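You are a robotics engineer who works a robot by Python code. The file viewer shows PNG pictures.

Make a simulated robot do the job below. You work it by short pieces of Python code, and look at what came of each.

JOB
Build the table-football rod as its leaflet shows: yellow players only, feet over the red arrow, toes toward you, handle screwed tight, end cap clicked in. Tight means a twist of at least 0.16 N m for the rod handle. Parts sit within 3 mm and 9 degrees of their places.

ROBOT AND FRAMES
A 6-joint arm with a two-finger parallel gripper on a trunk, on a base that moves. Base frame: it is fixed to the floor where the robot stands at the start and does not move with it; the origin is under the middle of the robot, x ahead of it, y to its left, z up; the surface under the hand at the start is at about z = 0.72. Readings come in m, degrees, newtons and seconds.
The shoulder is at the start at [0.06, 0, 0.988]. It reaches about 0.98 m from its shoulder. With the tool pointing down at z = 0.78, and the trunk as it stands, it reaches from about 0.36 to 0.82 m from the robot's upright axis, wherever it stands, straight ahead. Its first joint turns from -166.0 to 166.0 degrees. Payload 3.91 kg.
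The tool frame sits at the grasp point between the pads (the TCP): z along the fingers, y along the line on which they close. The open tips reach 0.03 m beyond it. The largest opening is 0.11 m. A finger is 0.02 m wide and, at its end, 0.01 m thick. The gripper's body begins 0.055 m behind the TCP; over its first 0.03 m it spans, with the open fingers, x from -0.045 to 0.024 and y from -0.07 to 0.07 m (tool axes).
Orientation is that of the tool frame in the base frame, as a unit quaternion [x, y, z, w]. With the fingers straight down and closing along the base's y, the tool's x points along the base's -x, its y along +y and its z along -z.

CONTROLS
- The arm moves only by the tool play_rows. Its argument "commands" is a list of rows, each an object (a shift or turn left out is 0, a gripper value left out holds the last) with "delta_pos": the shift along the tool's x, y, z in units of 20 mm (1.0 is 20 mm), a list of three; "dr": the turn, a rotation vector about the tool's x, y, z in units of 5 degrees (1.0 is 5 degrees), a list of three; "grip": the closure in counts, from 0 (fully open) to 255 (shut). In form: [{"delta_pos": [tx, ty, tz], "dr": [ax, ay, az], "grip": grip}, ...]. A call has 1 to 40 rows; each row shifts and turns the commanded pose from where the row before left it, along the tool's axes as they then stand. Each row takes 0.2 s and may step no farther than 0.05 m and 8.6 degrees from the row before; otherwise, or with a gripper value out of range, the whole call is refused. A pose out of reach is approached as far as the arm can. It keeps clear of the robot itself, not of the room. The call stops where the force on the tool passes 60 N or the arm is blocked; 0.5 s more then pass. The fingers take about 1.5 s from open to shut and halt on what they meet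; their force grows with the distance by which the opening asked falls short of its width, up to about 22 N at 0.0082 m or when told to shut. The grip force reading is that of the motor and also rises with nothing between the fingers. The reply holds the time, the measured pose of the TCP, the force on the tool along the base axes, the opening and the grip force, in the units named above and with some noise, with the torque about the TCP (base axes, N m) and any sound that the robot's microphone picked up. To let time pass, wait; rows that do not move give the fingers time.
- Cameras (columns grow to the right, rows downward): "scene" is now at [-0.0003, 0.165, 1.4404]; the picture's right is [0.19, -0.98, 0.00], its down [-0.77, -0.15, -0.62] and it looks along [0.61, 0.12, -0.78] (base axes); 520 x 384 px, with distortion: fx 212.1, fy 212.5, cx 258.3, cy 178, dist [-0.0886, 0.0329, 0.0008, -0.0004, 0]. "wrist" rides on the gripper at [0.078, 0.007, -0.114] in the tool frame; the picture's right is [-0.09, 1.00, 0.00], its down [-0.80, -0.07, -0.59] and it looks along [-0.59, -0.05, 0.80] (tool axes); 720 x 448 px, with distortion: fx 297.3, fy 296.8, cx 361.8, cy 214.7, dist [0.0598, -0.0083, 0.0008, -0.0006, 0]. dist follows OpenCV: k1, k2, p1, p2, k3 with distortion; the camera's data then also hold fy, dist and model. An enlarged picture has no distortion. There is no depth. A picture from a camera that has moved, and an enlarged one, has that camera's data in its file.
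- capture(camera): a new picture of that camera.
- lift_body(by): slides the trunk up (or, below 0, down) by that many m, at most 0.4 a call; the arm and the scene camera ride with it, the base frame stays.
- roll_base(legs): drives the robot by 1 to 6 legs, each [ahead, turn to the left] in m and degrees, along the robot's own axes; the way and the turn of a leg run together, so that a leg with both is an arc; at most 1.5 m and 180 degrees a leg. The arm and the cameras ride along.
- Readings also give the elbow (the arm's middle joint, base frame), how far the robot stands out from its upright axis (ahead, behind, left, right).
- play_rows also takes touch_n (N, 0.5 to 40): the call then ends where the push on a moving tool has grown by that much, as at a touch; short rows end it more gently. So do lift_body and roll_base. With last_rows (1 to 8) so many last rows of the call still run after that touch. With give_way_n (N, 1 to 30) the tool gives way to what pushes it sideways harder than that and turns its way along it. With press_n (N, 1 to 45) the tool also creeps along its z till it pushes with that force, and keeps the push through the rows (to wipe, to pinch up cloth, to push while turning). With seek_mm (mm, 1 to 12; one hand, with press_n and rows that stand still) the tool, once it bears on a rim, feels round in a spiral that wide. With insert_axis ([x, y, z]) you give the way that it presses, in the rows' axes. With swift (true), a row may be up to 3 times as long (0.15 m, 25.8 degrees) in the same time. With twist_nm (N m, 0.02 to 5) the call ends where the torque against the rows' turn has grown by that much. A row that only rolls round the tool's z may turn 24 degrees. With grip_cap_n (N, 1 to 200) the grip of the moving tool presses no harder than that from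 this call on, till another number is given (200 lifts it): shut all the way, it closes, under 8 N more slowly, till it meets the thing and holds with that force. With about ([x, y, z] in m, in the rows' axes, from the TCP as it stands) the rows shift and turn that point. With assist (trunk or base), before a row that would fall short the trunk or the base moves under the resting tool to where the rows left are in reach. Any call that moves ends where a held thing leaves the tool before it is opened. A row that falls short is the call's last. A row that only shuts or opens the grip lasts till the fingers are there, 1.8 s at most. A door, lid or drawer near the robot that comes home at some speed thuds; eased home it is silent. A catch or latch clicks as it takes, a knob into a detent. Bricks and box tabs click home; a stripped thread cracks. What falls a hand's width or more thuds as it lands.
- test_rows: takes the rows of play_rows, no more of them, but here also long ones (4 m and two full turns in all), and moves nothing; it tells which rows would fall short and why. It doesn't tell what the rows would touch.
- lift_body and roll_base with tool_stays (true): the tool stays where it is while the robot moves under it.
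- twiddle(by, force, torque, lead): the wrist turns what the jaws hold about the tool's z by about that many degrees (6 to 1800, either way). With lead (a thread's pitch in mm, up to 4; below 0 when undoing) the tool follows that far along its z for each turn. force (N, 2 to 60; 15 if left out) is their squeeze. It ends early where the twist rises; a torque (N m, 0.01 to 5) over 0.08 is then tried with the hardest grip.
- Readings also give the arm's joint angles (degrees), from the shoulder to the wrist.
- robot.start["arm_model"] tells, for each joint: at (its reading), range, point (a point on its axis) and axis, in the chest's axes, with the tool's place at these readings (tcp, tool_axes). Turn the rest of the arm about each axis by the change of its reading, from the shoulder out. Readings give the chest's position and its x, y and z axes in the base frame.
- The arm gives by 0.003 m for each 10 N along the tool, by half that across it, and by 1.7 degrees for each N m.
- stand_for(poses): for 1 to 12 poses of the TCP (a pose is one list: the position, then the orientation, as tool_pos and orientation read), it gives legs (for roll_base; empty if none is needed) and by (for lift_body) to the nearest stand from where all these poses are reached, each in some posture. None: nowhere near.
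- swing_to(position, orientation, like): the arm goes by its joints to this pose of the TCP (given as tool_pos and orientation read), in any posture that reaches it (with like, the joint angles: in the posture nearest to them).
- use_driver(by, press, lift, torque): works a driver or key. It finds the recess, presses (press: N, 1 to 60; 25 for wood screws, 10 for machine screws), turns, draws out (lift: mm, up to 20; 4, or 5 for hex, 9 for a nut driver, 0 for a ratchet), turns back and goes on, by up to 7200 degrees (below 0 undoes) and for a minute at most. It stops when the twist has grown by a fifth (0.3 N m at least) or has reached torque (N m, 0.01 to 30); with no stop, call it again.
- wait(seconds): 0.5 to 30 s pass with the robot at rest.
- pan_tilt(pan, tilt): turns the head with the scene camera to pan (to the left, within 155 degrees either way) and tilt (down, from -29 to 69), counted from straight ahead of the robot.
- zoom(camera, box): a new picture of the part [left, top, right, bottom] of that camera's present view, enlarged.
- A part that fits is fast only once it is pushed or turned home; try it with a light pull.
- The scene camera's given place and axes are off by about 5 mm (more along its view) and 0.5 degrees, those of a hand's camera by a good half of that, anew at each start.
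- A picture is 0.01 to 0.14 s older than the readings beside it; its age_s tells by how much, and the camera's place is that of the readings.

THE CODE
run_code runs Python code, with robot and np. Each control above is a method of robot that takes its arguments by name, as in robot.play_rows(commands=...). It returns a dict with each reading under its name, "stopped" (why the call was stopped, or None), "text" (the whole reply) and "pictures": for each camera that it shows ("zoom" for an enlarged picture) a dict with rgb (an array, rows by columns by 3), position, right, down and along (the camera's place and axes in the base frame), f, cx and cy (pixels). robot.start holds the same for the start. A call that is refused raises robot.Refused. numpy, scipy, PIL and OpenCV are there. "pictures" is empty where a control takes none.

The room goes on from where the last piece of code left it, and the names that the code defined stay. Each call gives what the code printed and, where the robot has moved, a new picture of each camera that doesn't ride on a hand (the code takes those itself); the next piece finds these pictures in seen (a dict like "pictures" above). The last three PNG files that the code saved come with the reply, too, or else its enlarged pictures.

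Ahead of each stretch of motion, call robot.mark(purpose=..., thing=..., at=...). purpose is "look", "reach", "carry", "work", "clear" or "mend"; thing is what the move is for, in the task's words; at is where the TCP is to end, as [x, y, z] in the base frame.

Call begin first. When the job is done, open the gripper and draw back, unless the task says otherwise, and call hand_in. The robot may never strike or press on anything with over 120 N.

Request:
begin()

```text
The code runs in /workdir/runs/start0.
time_s: 0.0
tool_pos: [0.218, 0.3261, 1.1857]
orientation: [0.0, 1.0, 0.0, 0.001]
contact_force: [-0.2, 0.6, -0.1]
moment: [0.0, 0.0, 0.02]
finger_gap: 0.1101
finger_force: 0.0
joint angles: [-64.3, -6.7, 0.0, 102.3, 0.0, 84.4, 64.3]
elbow: [0.0539, -0.0088, 1.3889]
trunk travel left (down, up): [-0.413, 0.197]
robot x, y, heading: [-0.0014, 0.002, 0.1]
stands out: [0.27, 0.26, 0.397, 0.263]
chest position: [-0.0002, -0.0001, 0.9887]
chest axes: [[1.0, 0.0, 0.0], [0.0, 1.0, 0.0], [0.0, 0.0, 1.0]]
head pan, tilt: [11.1, 51.7]
at 0 s; pictures: scene
```

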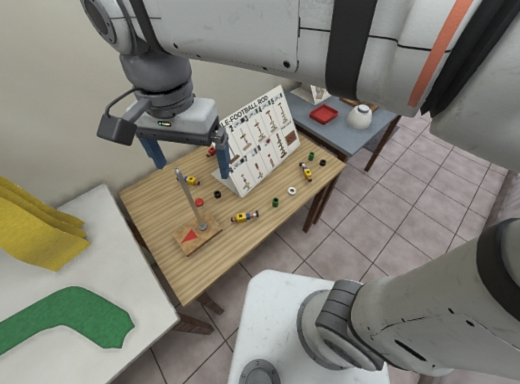

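```python
from PIL import Image
import cv2, json
print({k:v for k,v in robot.start.items() if k not in ('pictures','text')})
def save(p,name): Image.fromarray(p['rgb']).save(name)
def info(p): print({k:(v if k!='rgb' else v.shape) for k,v in p.items()})
r=robot.zoom(camera='scene',box=[210,80,310,200]); z1=r['pictures']['zoom']; info(z1); save(z1,'a.png')
r=robot.zoom(camera='scene',box=[150,130,270,260]); z2=r['pictures']['zoom']; info(z2); save(z2,'b.png')
r=robot.capture(camera='wrist'); w=r['pictures']['wrist']; info(w); save(w,'c.png')
```

```text
{'stopped': None, 'time_s': 0.0, 'tool_pos': [0.218, 0.3261, 1.1857], 'orientation': [0.0, 1.0, 0.0, 0.001], 'contact_force': [-0.2, 0.6, -0.1], 'moment': [0.0, 0.0, 0.02], 'finger_gap': 0.1101, 'finger_force': 0.0, 'joint angles': [-64.3, -6.7, 0.0, 102.3, 0.0, 84.4, 64.3], 'elbow': [0.0539, -0.0088, 1.3889], 'trunk travel left (down, up)': [-0.413, 0.197], 'robot x, y, heading': [-0.0014, 0.002, 0.1], 'stands out': [0.27, 0.26, 0.397, 0.263], 'chest position': [-0.0002, -0.0001, 0.9887], 'chest axes': [[1.0, 0.0, 0.0], [0.0, 1.0, 0.0], [0.0, 0.0, 1.0]], 'head pan, tilt': [11.1, 51.7], 'arm_model': {'at': [-64.26, -6.67, 0.0, 102.29, 0.0, 84.38, 64.26], 'range': [[-164.0, 164.0], [-84.0, 118.0], [0.0, 0.0], [2.0, 147.0], [-164.0, 164.0], [-115.0, 115.0], [-172.0, 172.0]], 'point': [[0.06, 0.0, -0.1598], [0.06, 0.0, 0.0002], [0.054, -0.0126, 0.1193], [0.0561, -0.0081, 0.4018], [0.1089, 0.1014, 0.4279], [0.2177, 0.3269, 0.4032], [0.2177, 0.3269, 0.3332]], 'axis': [[0.0, 0.0, -1.0], [-0.9008, 0.4343, 0.0], [0.0, 0.0, 0.0], [-0.9008, 0.4343, 0.0], [0.4322, 0.8964, -0.0979], [-0.9008, 0.4343, 0.0], [0.0, 0.0001, -1.0]], 'slides': [False, False, False, False, False, False, False], 'tcp': [0.2177, 0.3269, 0.1982], 'tool_axes':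 [[-1.0, -0.0001, 0.0], [-0.0001, 1.0, 0.0001], [0.0, 0.0001, -1.0]]}}
{'position': array([-3.0000e-04,  1.6500e-01,  1.4404e+00]), 'right': array([ 1.926e-01, -9.813e-01,  1.000e-04]), 'down': array([-0.7697, -0.1511, -0.6203]), 'along': array([ 0.6087,  0.1194, -0.7844]), 'f': 668.2, 'cx': 254.3, 'cy': 315.7, 'age_s': 0.032, 'rgb': (385, 520, 3)}
{'position': array([-3.0000e-04,  1.6500e-01,  1.4404e+00]), 'right': array([ 1.926e-01, -9.813e-01,  1.000e-04]), 'down': array([-0.7697, -0.1511, -0.6203]), 'along': array([ 0.6087,  0.1194, -0.7844]), 'f': 611.5, 'cx': 403.9, 'cy': 141.8, 'age_s': 0.032, 'rgb': (385, 520, 3)}
{'position': array([0.1395, 0.3345, 1.3012]), 'right': array([8.550e-02, 9.963e-01, 7.000e-04]), 'down': array([ 0.801 , -0.0691,  0.5945]), 'along': array([ 0.5924, -0.0502, -0.8041]), 'f': 297.3, 'cx': 361.8, 'cy': 214.7, 'fy': 296.8, 'dist': array([ 0.0598, -0.0083,  0.0008, -0.0006,  0.    ]), 'model': 'radial', 'age_s': 0.038, 'rgb': (448, 720, 3)}
at 0 s; pictures: a.png, b.png, c.png
```

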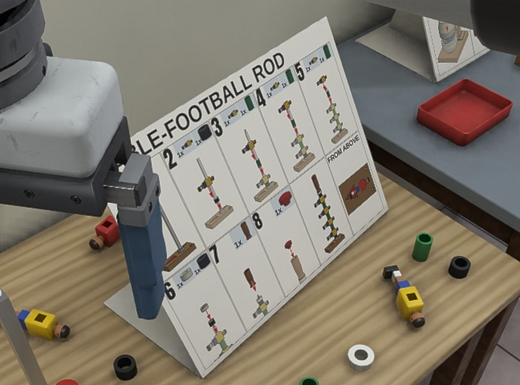

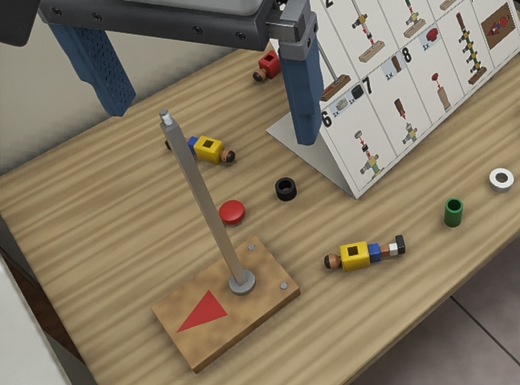

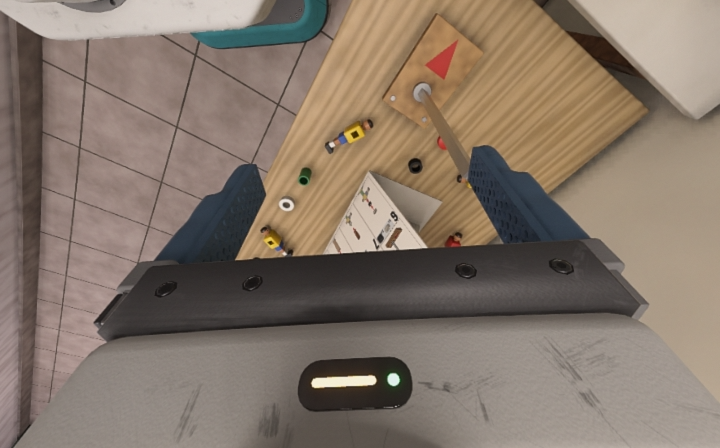

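```python
def zm(cam,box,name=None,scale=2):
    r=robot.zoom(camera=cam,box=[int(b) for b in box]); z=r['pictures']['zoom']
    if name:
        im=Image.fromarray(z['rgb']); im=im.resize((int(im.width*scale),int(im.height*scale)),Image.LANCZOS); im.save(name)
    return z
z=zm('scene',[235,85,305,140],'a.png')
z=zm('scene',[215,110,285,165],'b.png')
z=zm('scene',[225,145,295,200],'c.png')
```

```text
at 0 s; pictures: a.png, b.png, c.png
```

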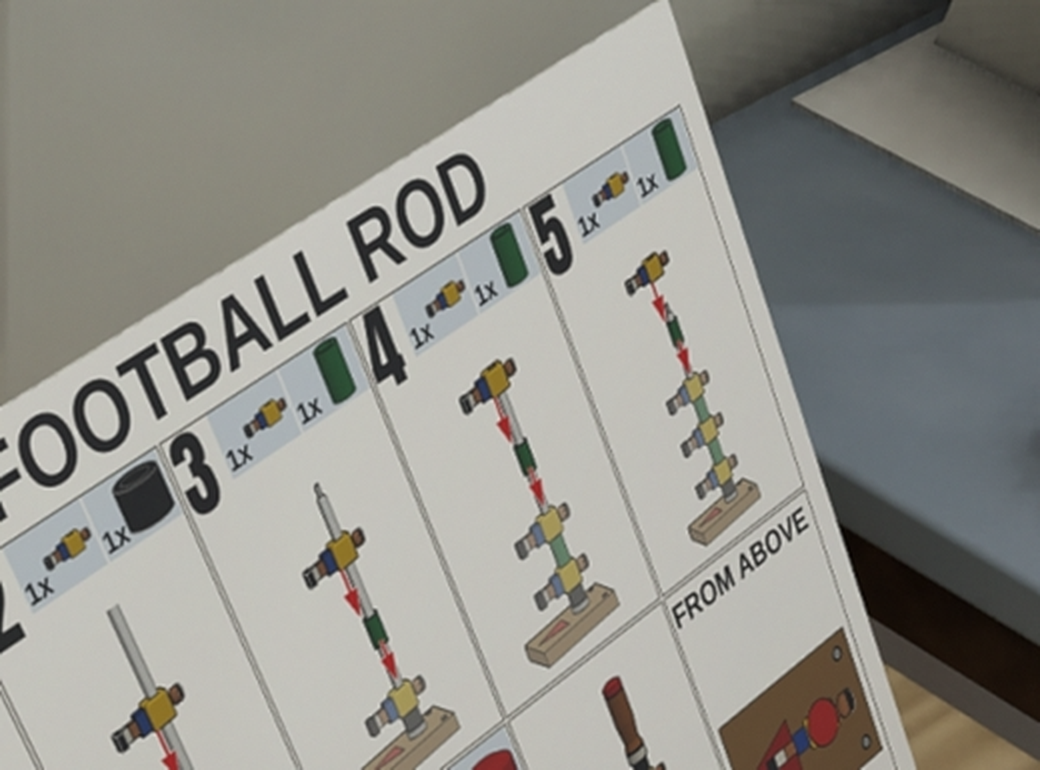

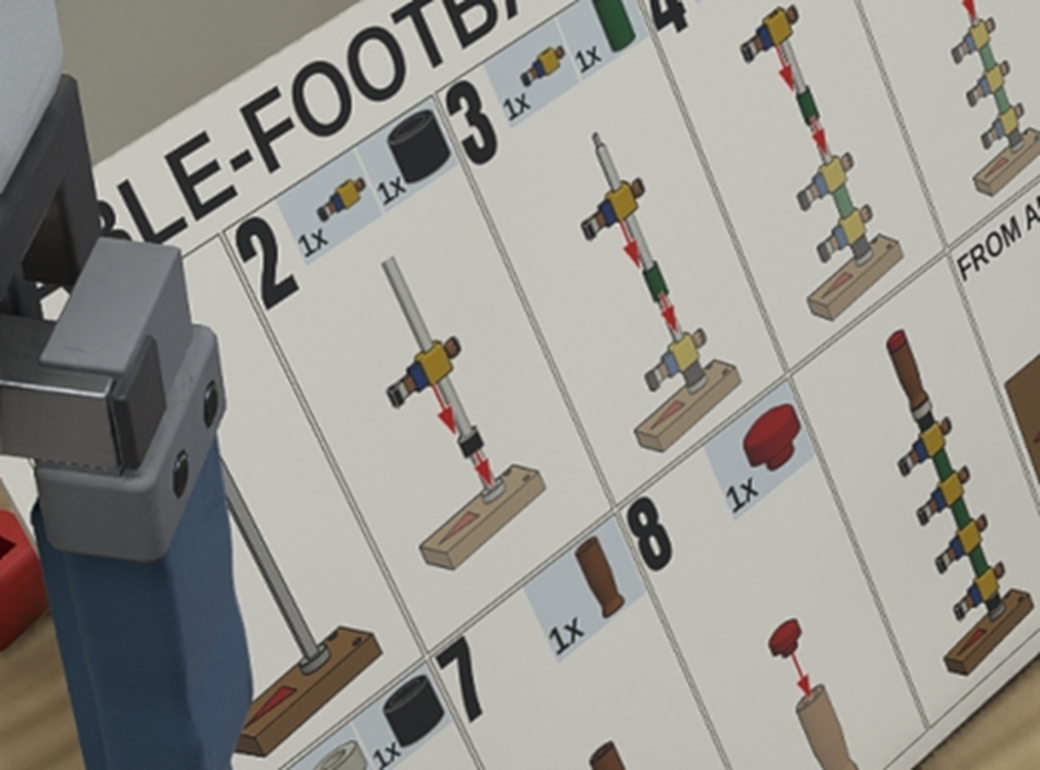

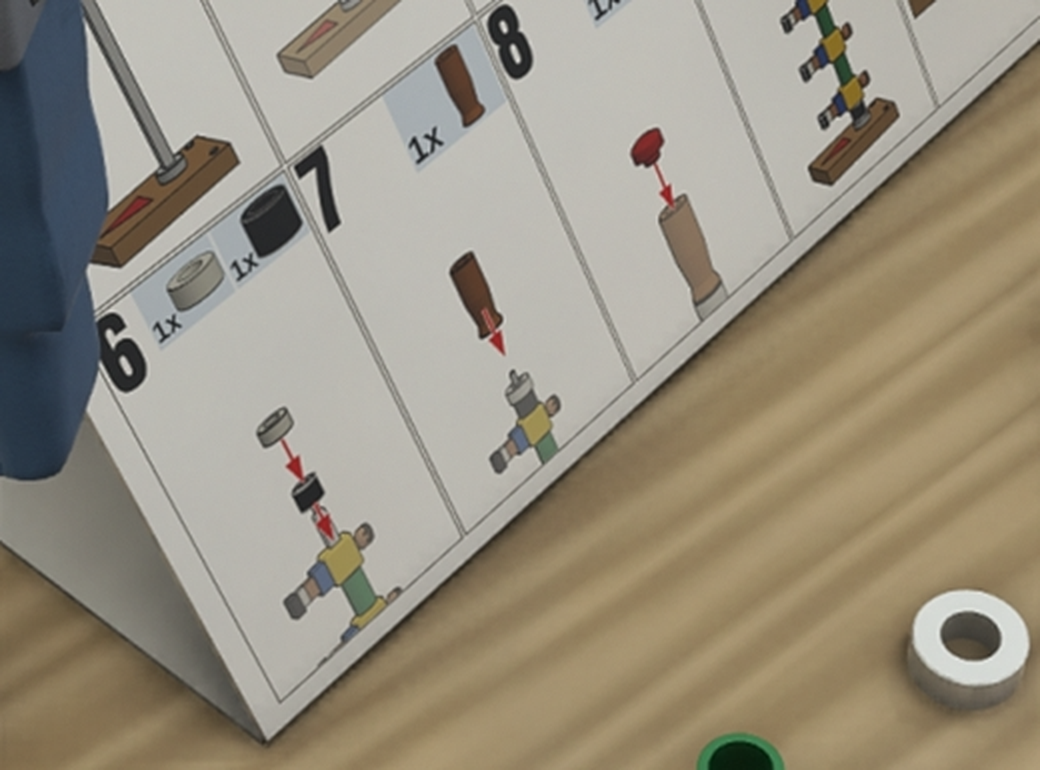

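```python
z=zm('scene',[270,120,310,155],'a.png')
z=zm('scene',[265,135,355,215],'b.png')
z=zm('scene',[160,135,240,215],'c.png')
```

```text
at 0 s; pictures: a.png, b.png, c.png
```

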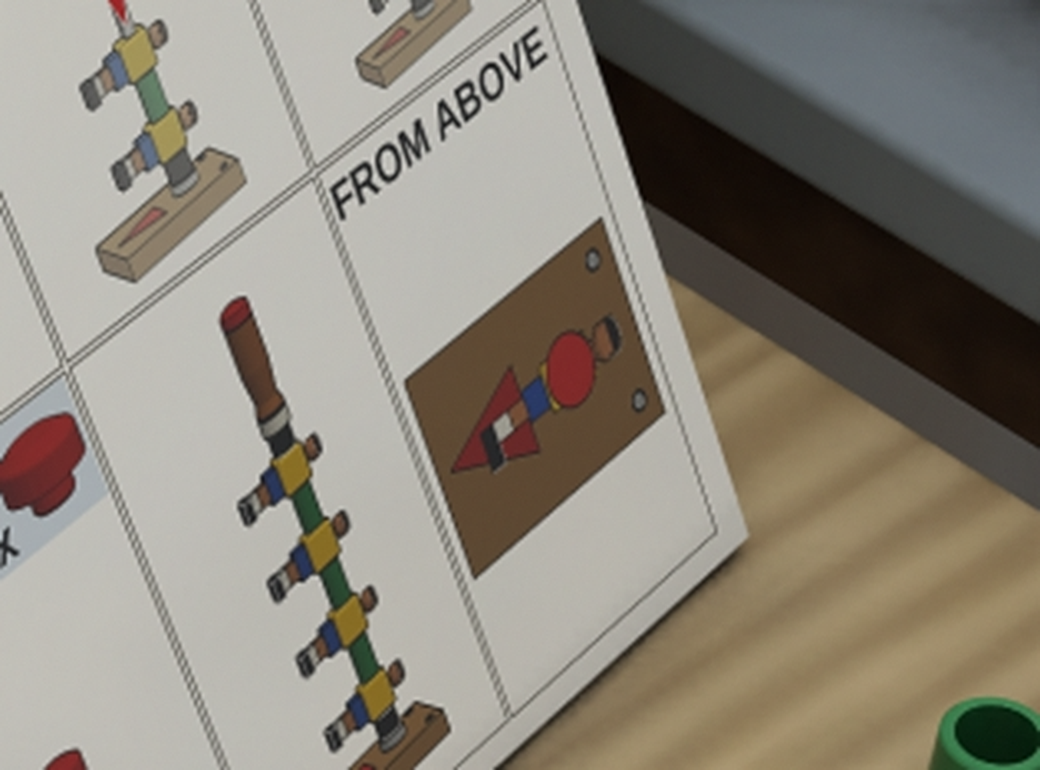

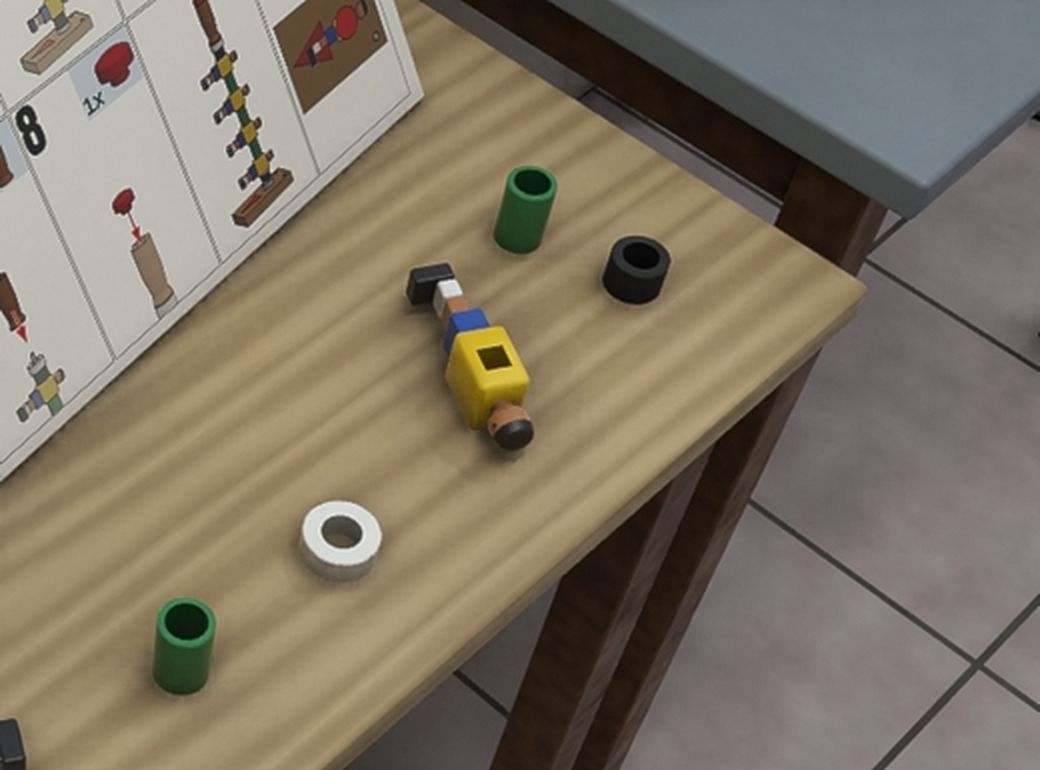

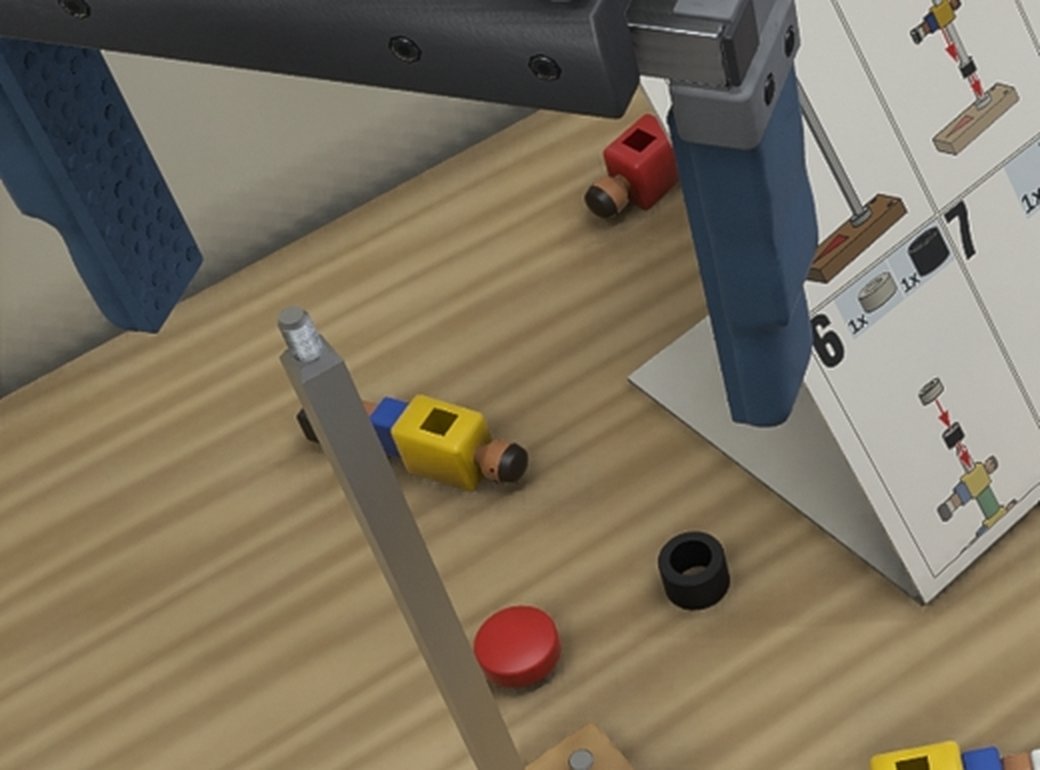

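```python
from scipy.spatial.transform import Rotation as Rot
np.set_printoptions(precision=4,suppress=True,linewidth=150)
def ray(p,u,v):
    f=p['f']; fy=p.get('fy',f)
    if 'dist' in p and p['dist'] is not None:
        K=np.array([[f,0,p['cx']],[0,fy,p['cy']],[0,0,1.]])
        x,y=cv2.undistortPointsIter(np.array([[[u,v]]],float),K,np.array(p['dist'],float),None,None,(3,100,1e-9))[0,0]
    else:
        x,y=(u-p['cx'])/f,(v-p['cy'])/fy
    d=np.array(p['along'])+x*np.array(p['right'])+y*np.array(p['down'])
    return np.array(p['position'],float),d/np.linalg.norm(d)
def onz(p,u,v,z):
    o,d=ray(p,u,v); return o+d*(z-o[2])/d[2]
def proj(p,X):
    X=np.atleast_2d(X)-np.array(p['position'])
    c=np.stack([X@p['right'],X@p['down'],X@p['along']],1)
    f=p['f']; fy=p.get('fy',f)
    K=np.array([[f,0,p['cx']],[0,fy,p['cy']],[0,0,1.]])
    d=np.array(p['dist'],float) if p.get('dist') is not None else np.zeros(5)
    return cv2.projectPoints(c,np.zeros(3),np.zeros(3),K,d)[0][:,0]
def tri(rays):
    A=np.zeros((3,3));b=np.zeros(3)
    for o,d in rays:
        M=np.eye(3)-np.outer(d,d);A+=M;b+=M@o
    X=np.linalg.solve(A,b)
    return X,[float(np.linalg.norm(np.cross(X-o,d))) for o,d in rays]
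S0=robot.start['pictures']['scene']; W0=w
for n,(u,v) in dict(c_fl=(181,306),c_fr=(346,165),c_bl=(118,193),leaf_fl=(243,198),leaf_fr=(301,145),leaf_bl=(214,177),rodbase=(202,227),p1=(241,217),p2=(307,174),p3=(192,181),red=(212,151),g1=(275,203),g2=(311,157),b1=(217,194),b2=(323,162),wh=(292,190),cap=(199,202)).items():
    print(n,onz(S0,u,v,0.72))
print(tri([ray(S0,292,190),ray(W0,287,204)]))
print(tri([ray(S0,243,198),ray(W0,369,171)]))
z=zm('scene',[280,70,410,170],'a.png')
z=zm('scene',[0,160,200,384],'b.png')
z=zm('wrist',[330,130,520,260],'c.png')
```

```text
c_fl [0.0335 0.4084 0.72  ]
c_fr [ 0.7122 -0.1087  0.72  ]
c_bl [0.3652 0.8425 0.72  ]
leaf_fl [0.4461 0.3154 0.72  ]
leaf_fr [0.8046 0.1066 0.72  ]
leaf_bl [0.527  0.4654 0.72  ]
rodbase [0.2928 0.4344 0.72  ]
p1 [0.3615 0.3028 0.72  ]
p2 [0.6223 0.0679 0.72  ]
p3 [0.4875 0.5524 0.72  ]
red [0.6789 0.5268 0.72  ]
g1 [0.4477 0.1853 0.72  ]
g2 [0.7309 0.0543 0.72  ]
b1 [0.4442 0.4248 0.72  ]
b2 [ 0.7097 -0.0023  0.72  ]
wh [0.5235 0.125  0.72  ]
cap [0.3931 0.484  0.72  ]
(array([0.5214, 0.1253, 0.7213]), [0.0009351812329351469, 0.0009351812329351565])
(array([0.4708, 0.3235, 0.6809]), [0.0003609622615923905, 0.00036096226159229263])
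at 0 s; pictures: a.png, b.png, c.png
```

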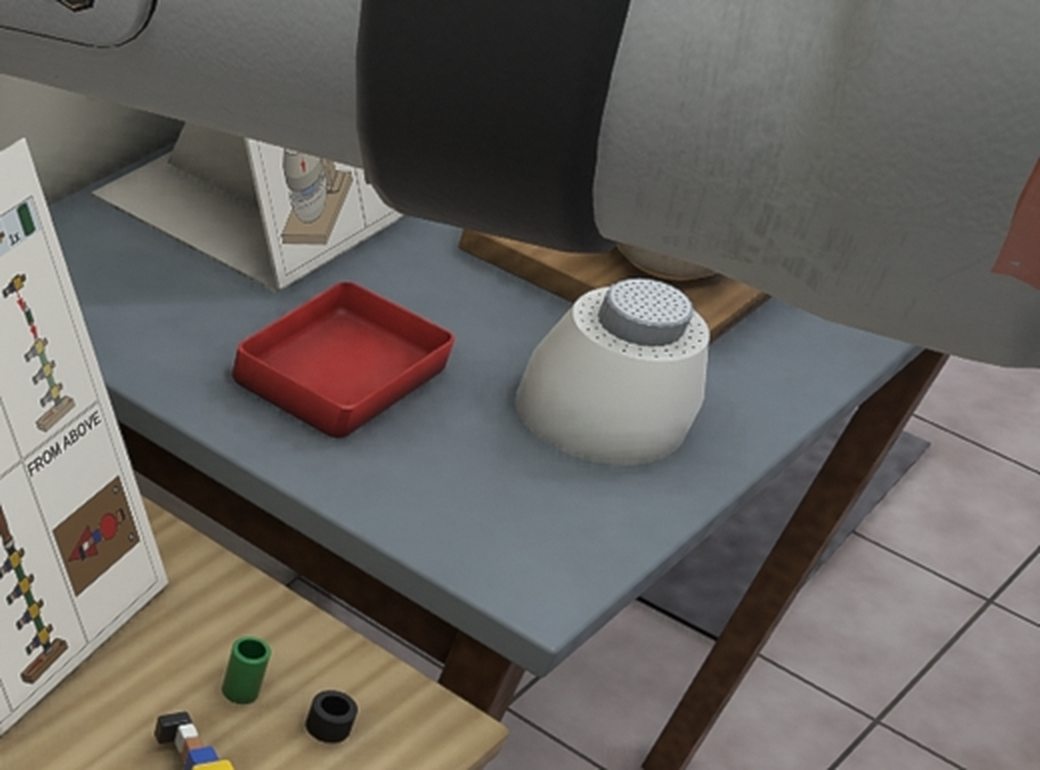

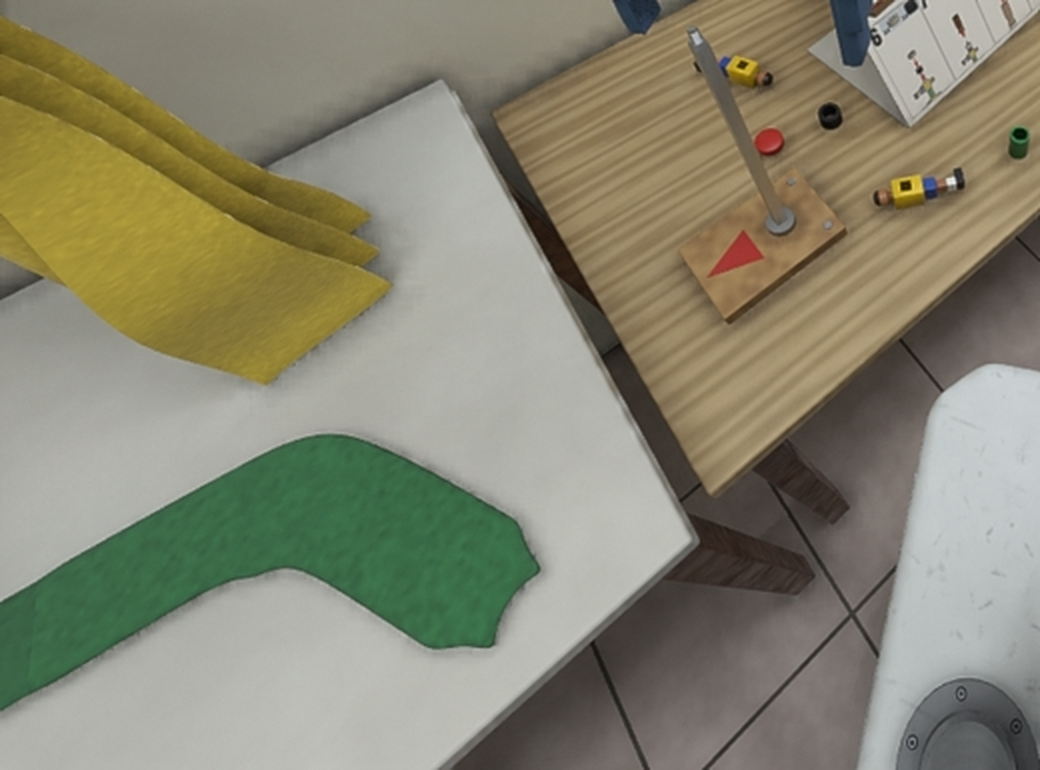

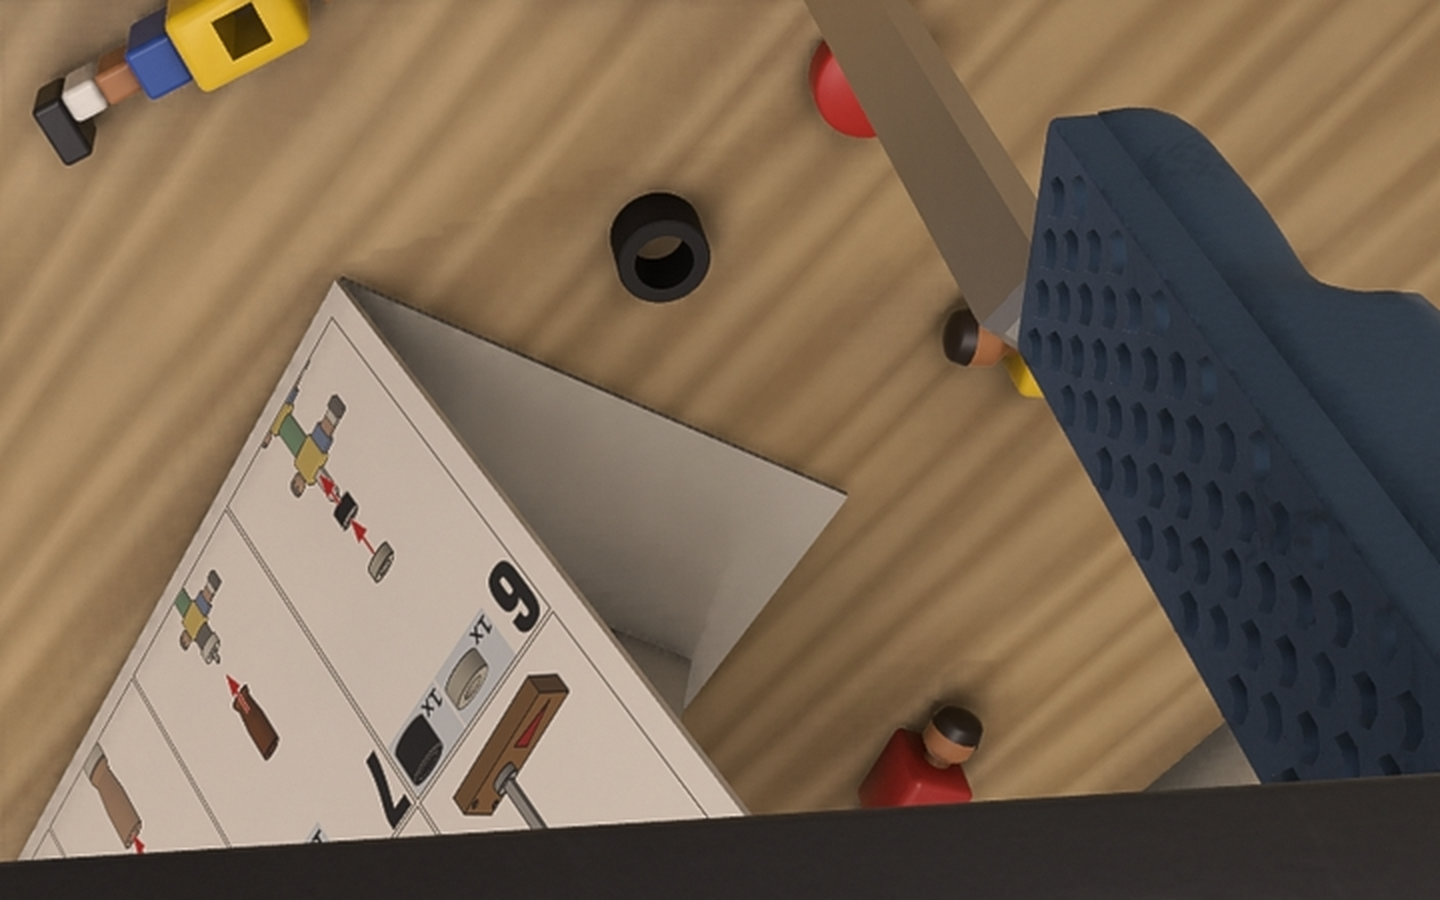

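```python
Z={}
Z['s_stand']=zm('scene',[160,200,246,264],'a.png')
Z['w_stand']=zm('wrist',[350,5,530,135],'b.png',scale=2)
Z['s_p1']=zm('scene',[215,180,301,244],'c.png')
for k in Z: info(Z[k])
```

```text
{'position': array([-0.0003,  0.165 ,  1.4404]), 'right': array([ 0.1926, -0.9813,  0.0001]), 'down': array([-0.7697, -0.1511, -0.6203]), 'along': array([ 0.6087,  0.1194, -0.7844]), 'f': 1230.6, 'cx': 589.4, 'cy': -127.5, 'age_s': 0.032, 'rgb': (385, 520, 3)}
{'position': array([0.1395, 0.3345, 1.3012]), 'right': array([0.0855, 0.9963, 0.0007]), 'down': array([ 0.801 , -0.0691,  0.5945]), 'along': array([ 0.5924, -0.0502, -0.8041]), 'f': 1057.0, 'cx': 87.5, 'cy': 728.5, 'age_s': 0.038, 'rgb': (450, 720, 3)}
{'position': array([-0.0003,  0.165 ,  1.4404]), 'right': array([ 0.1926, -0.9813,  0.0001]), 'down': array([-0.7697, -0.1511, -0.6203]), 'along': array([ 0.6087,  0.1194, -0.7844]), 'f': 1265.5, 'cx': 261.8, 'cy': -12.1, 'age_s': 0.032, 'rgb': (385, 520, 3)}
at 0 s; pictures: a.png, b.png, c.png
```

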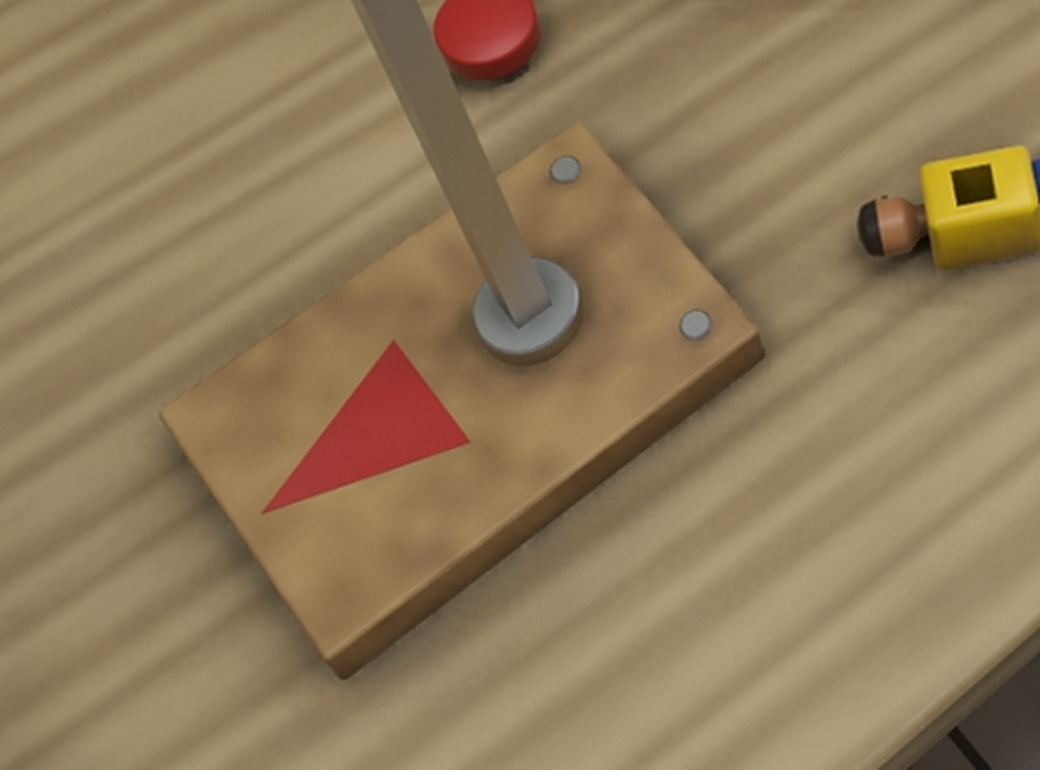

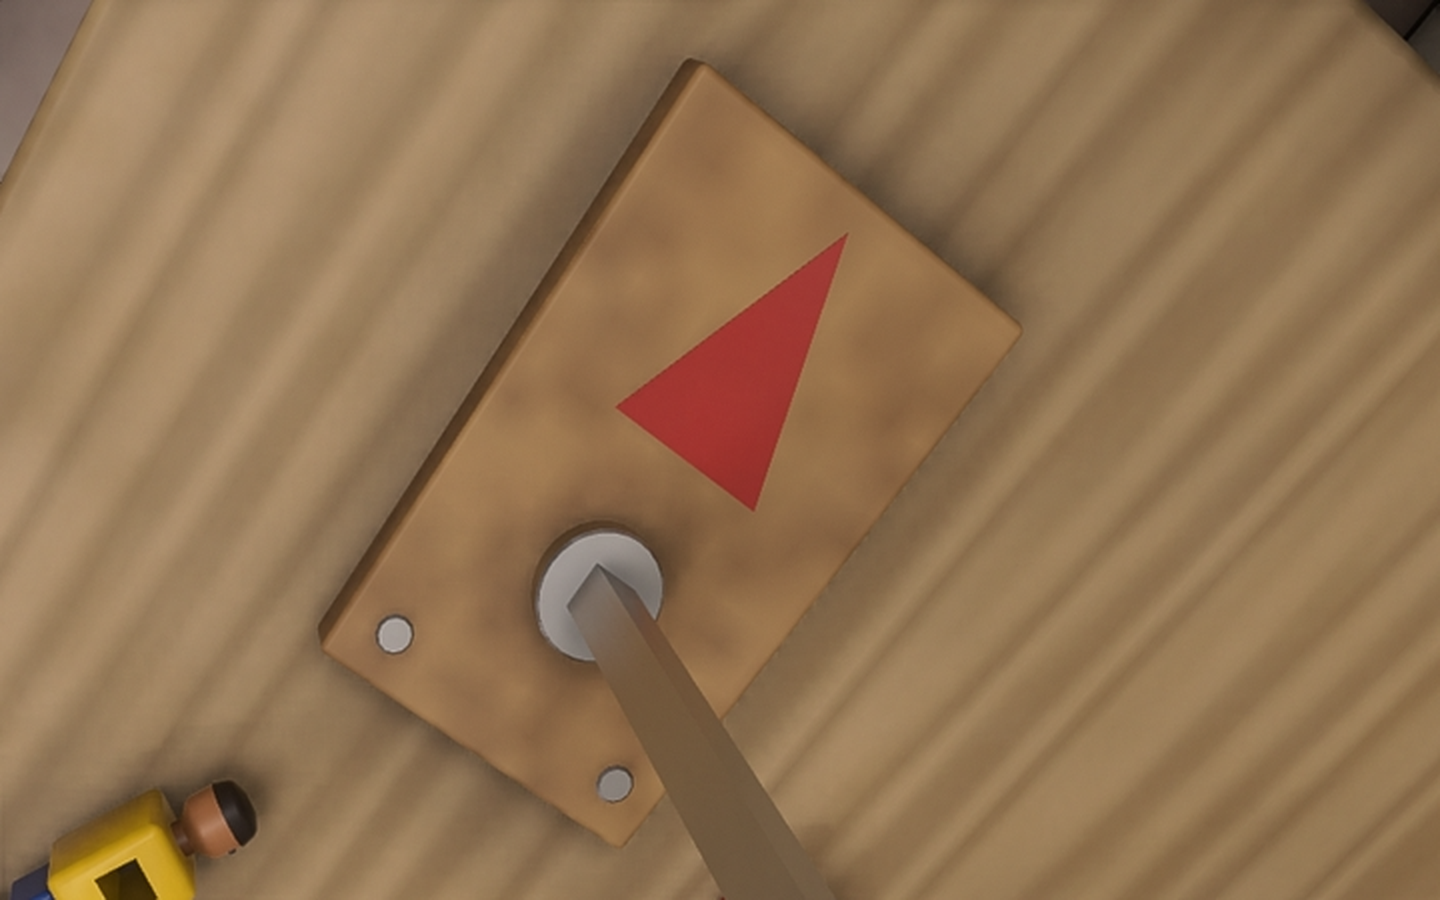

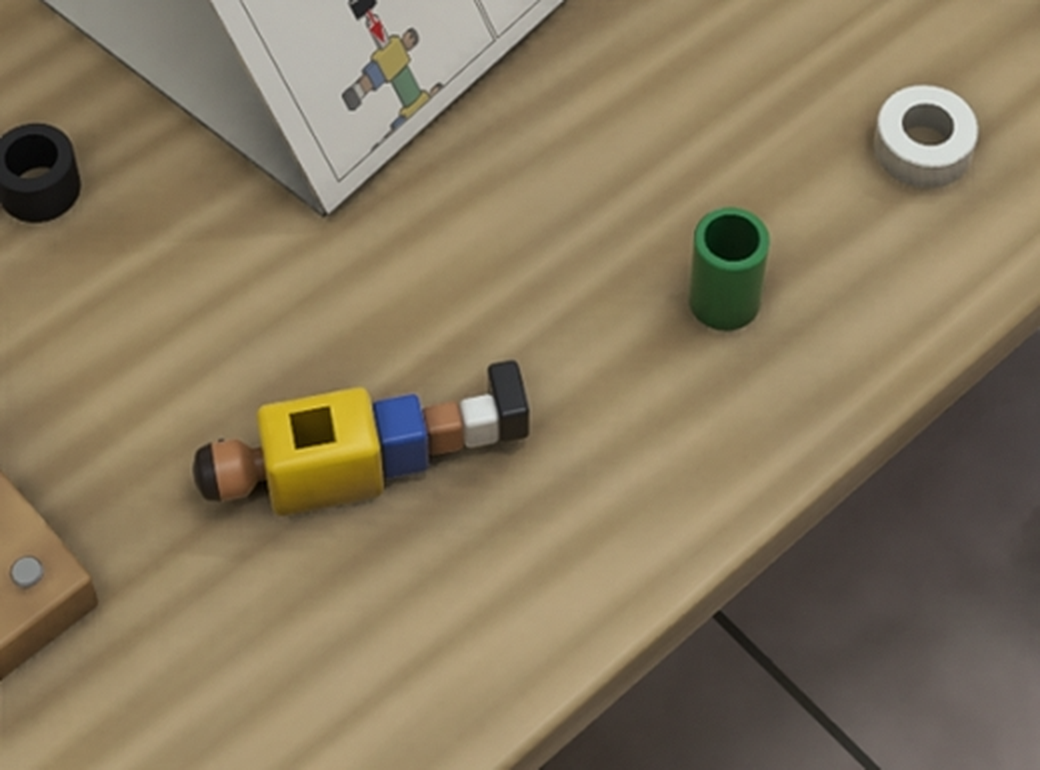

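```python
def R2(p,u,v,s=2): return ray(p,(u+.5)/s-.5,(v+.5)/s-.5)
def O2(p,u,v,z,s=2): return onz(p,(u+.5)/s-.5,(v+.5)/s-.5,z)
pairs=dict(tip=((261,514),(848,232)),a_far=((394,339),(755,512)),a_near=((471,442),(615,407)),sc_far=((565,169),(615,784)),sc_near=((696,324),(395,634)),fl=((526,307),(600,594)))
for k,(a,b) in pairs.items(): print(k,tri([R2(Z['s_stand'],*a),R2(Z['w_stand'],*b)]))
Z['s_p3']=zm('scene',[165,160,225,205],'a.png')
Z['w_p1']=zm('wrist',[270,110,430,220],'b.png')
Z['w_p2']=zm('wrist',[230,180,350,265],'c.png')
```

```text
tip (array([0.2193, 0.4908, 0.7146]), [0.000648989450142113, 0.0006489894501422694])
a_far (array([0.2817, 0.4742, 0.7115]), [0.0002692335221630605, 0.0002692335221630997])
a_near (array([0.2527, 0.4362, 0.7158]), [0.0002781424362692993, 0.00027814243626939056])
sc_far (array([0.3487, 0.4403, 0.7147]), [0.0003856256090074154, 0.00038562560900744295])
sc_near (array([0.3022, 0.3796, 0.7188]), [2.4515533523209957e-05, 2.451553352322561e-05])
fl (array([0.2957, 0.4329, 0.7225]), [0.00014183472418354676, 0.0001418347241837963])
at 0 s; pictures: a.png, b.png, c.png
```

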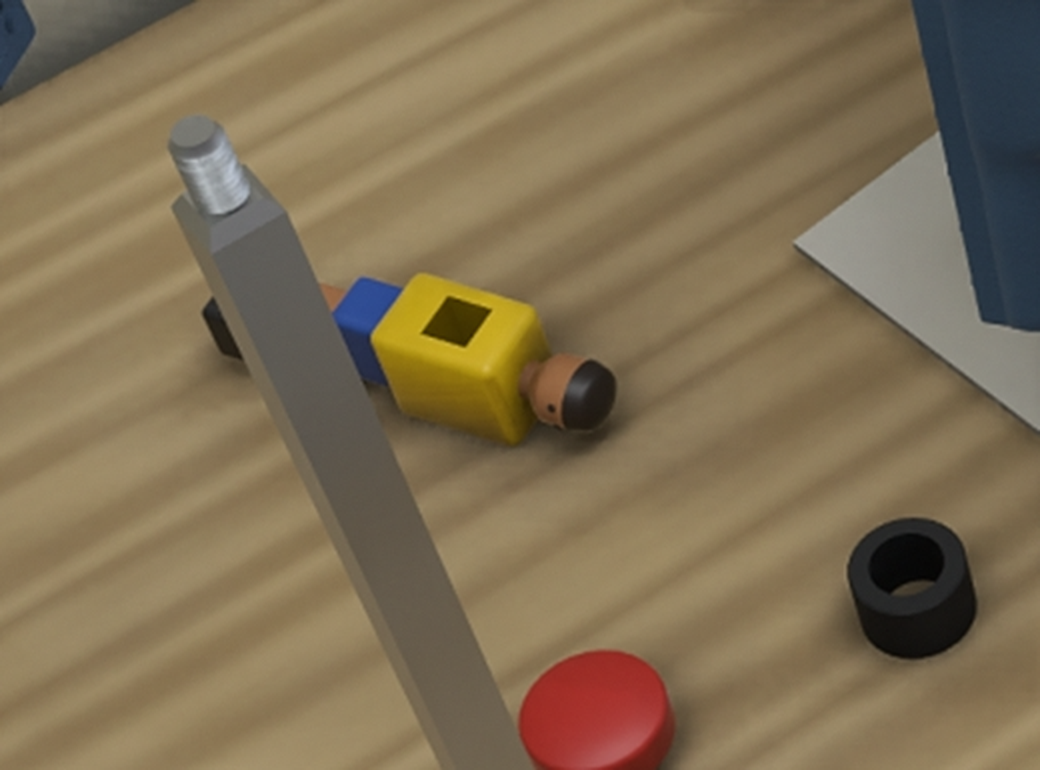

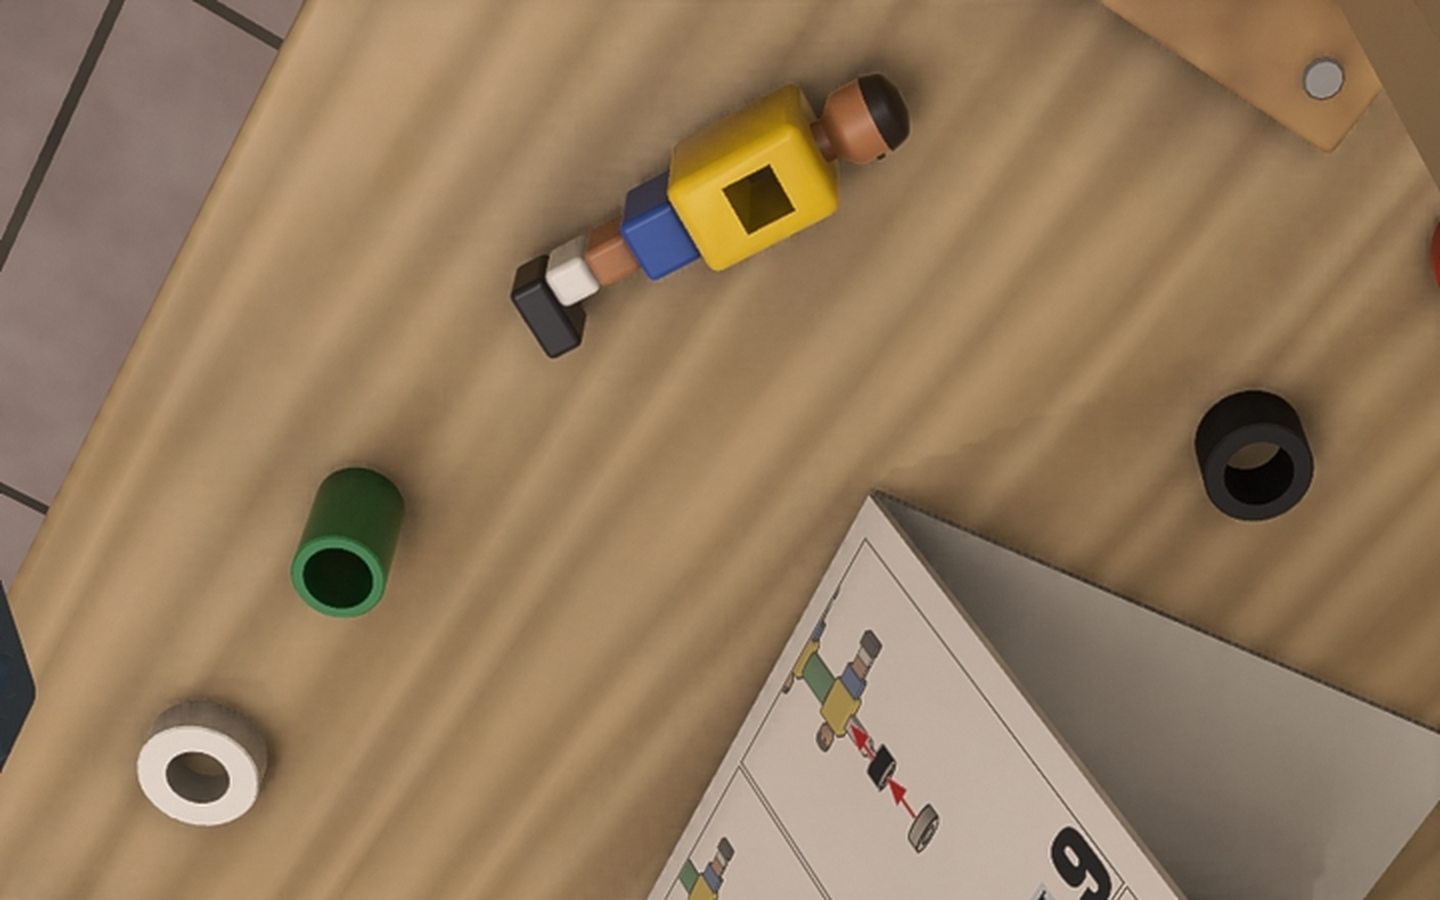

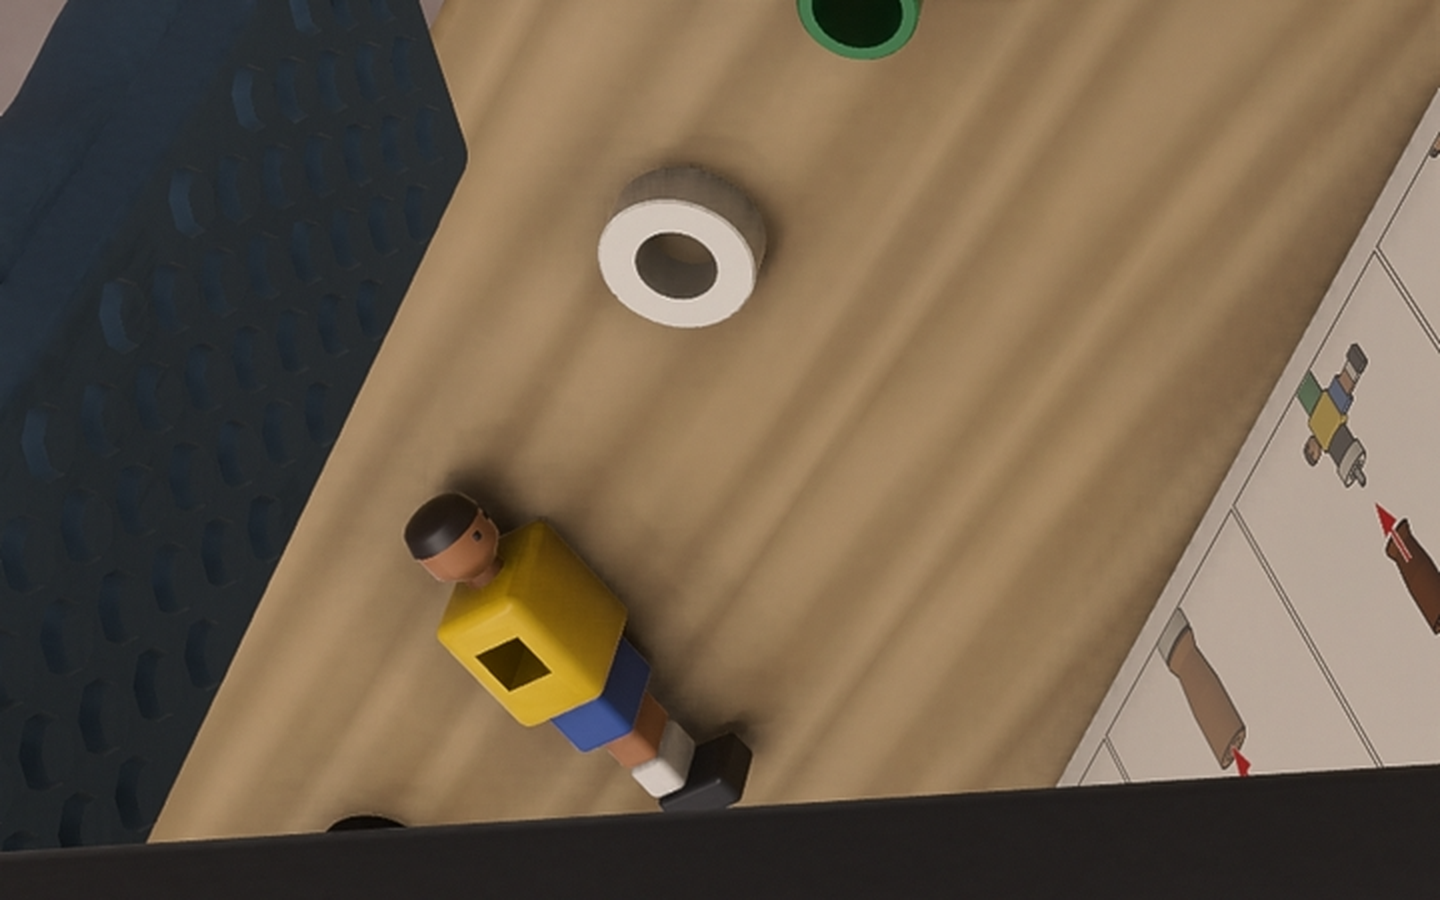

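```python
def on_vert(o,d,xy):
    t=((np.array(xy)-o[:2])@d[:2])/(d[:2]@d[:2]); X=o+t*d
    return X,np.linalg.norm(X[:2]-xy)
for zt in (0.7225,0.746):
    fl=O2(Z['s_stand'],526,307,zt); print('flange',fl, O2(Z['w_stand'],600,594,zt))
    print('stud top',on_vert(*R2(Z['s_p3'],195,134),fl[:2]),'sq top',on_vert(*R2(Z['s_p3'],230,207),fl[:2]))
c=O2(Z['s_stand'],344,681,0.72); print(c,on_vert(*R2(Z['s_stand'],329,659),c[:2]))
c=O2(Z['s_stand'],765,355,0.72); print(c,on_vert(*R2(Z['s_stand'],757,328),c[:2]))
Z['s_hand']=zm('scene',[80,30,260,185],'a.png')
Z['s_leaf']=zm('scene',[205,78,345,205],'b.png')
Image.fromarray(S0['rgb']).resize((1560,1152),Image.LANCZOS).save('c.png')
```

```text
flange [0.2959 0.4328 0.7225] [0.2956 0.433  0.7225]
stud top (array([0.2967, 0.4319, 1.0479]), np.float64(0.0012478988885635818)) sq top (array([0.2968, 0.4318, 1.0313]), np.float64(0.0013524251870117479))
flange [0.2862 0.424  0.746 ] [0.2893 0.429  0.746 ]
stud top (array([0.287 , 0.4231, 1.0607]), np.float64(0.00120704971196348)) sq top (array([0.287 , 0.4231, 1.0447]), np.float64(0.0013081544084983488))
[0.1768 0.4439 0.72  ] (array([0.1773, 0.4436, 0.7378]), np.float64(0.000615015539648449))
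[0.2959 0.3548 0.72  ] (array([0.2959, 0.3547, 0.7393]), np.float64(0.00010329657678801231))
at 0 s; pictures: a.png, b.png, c.png
```

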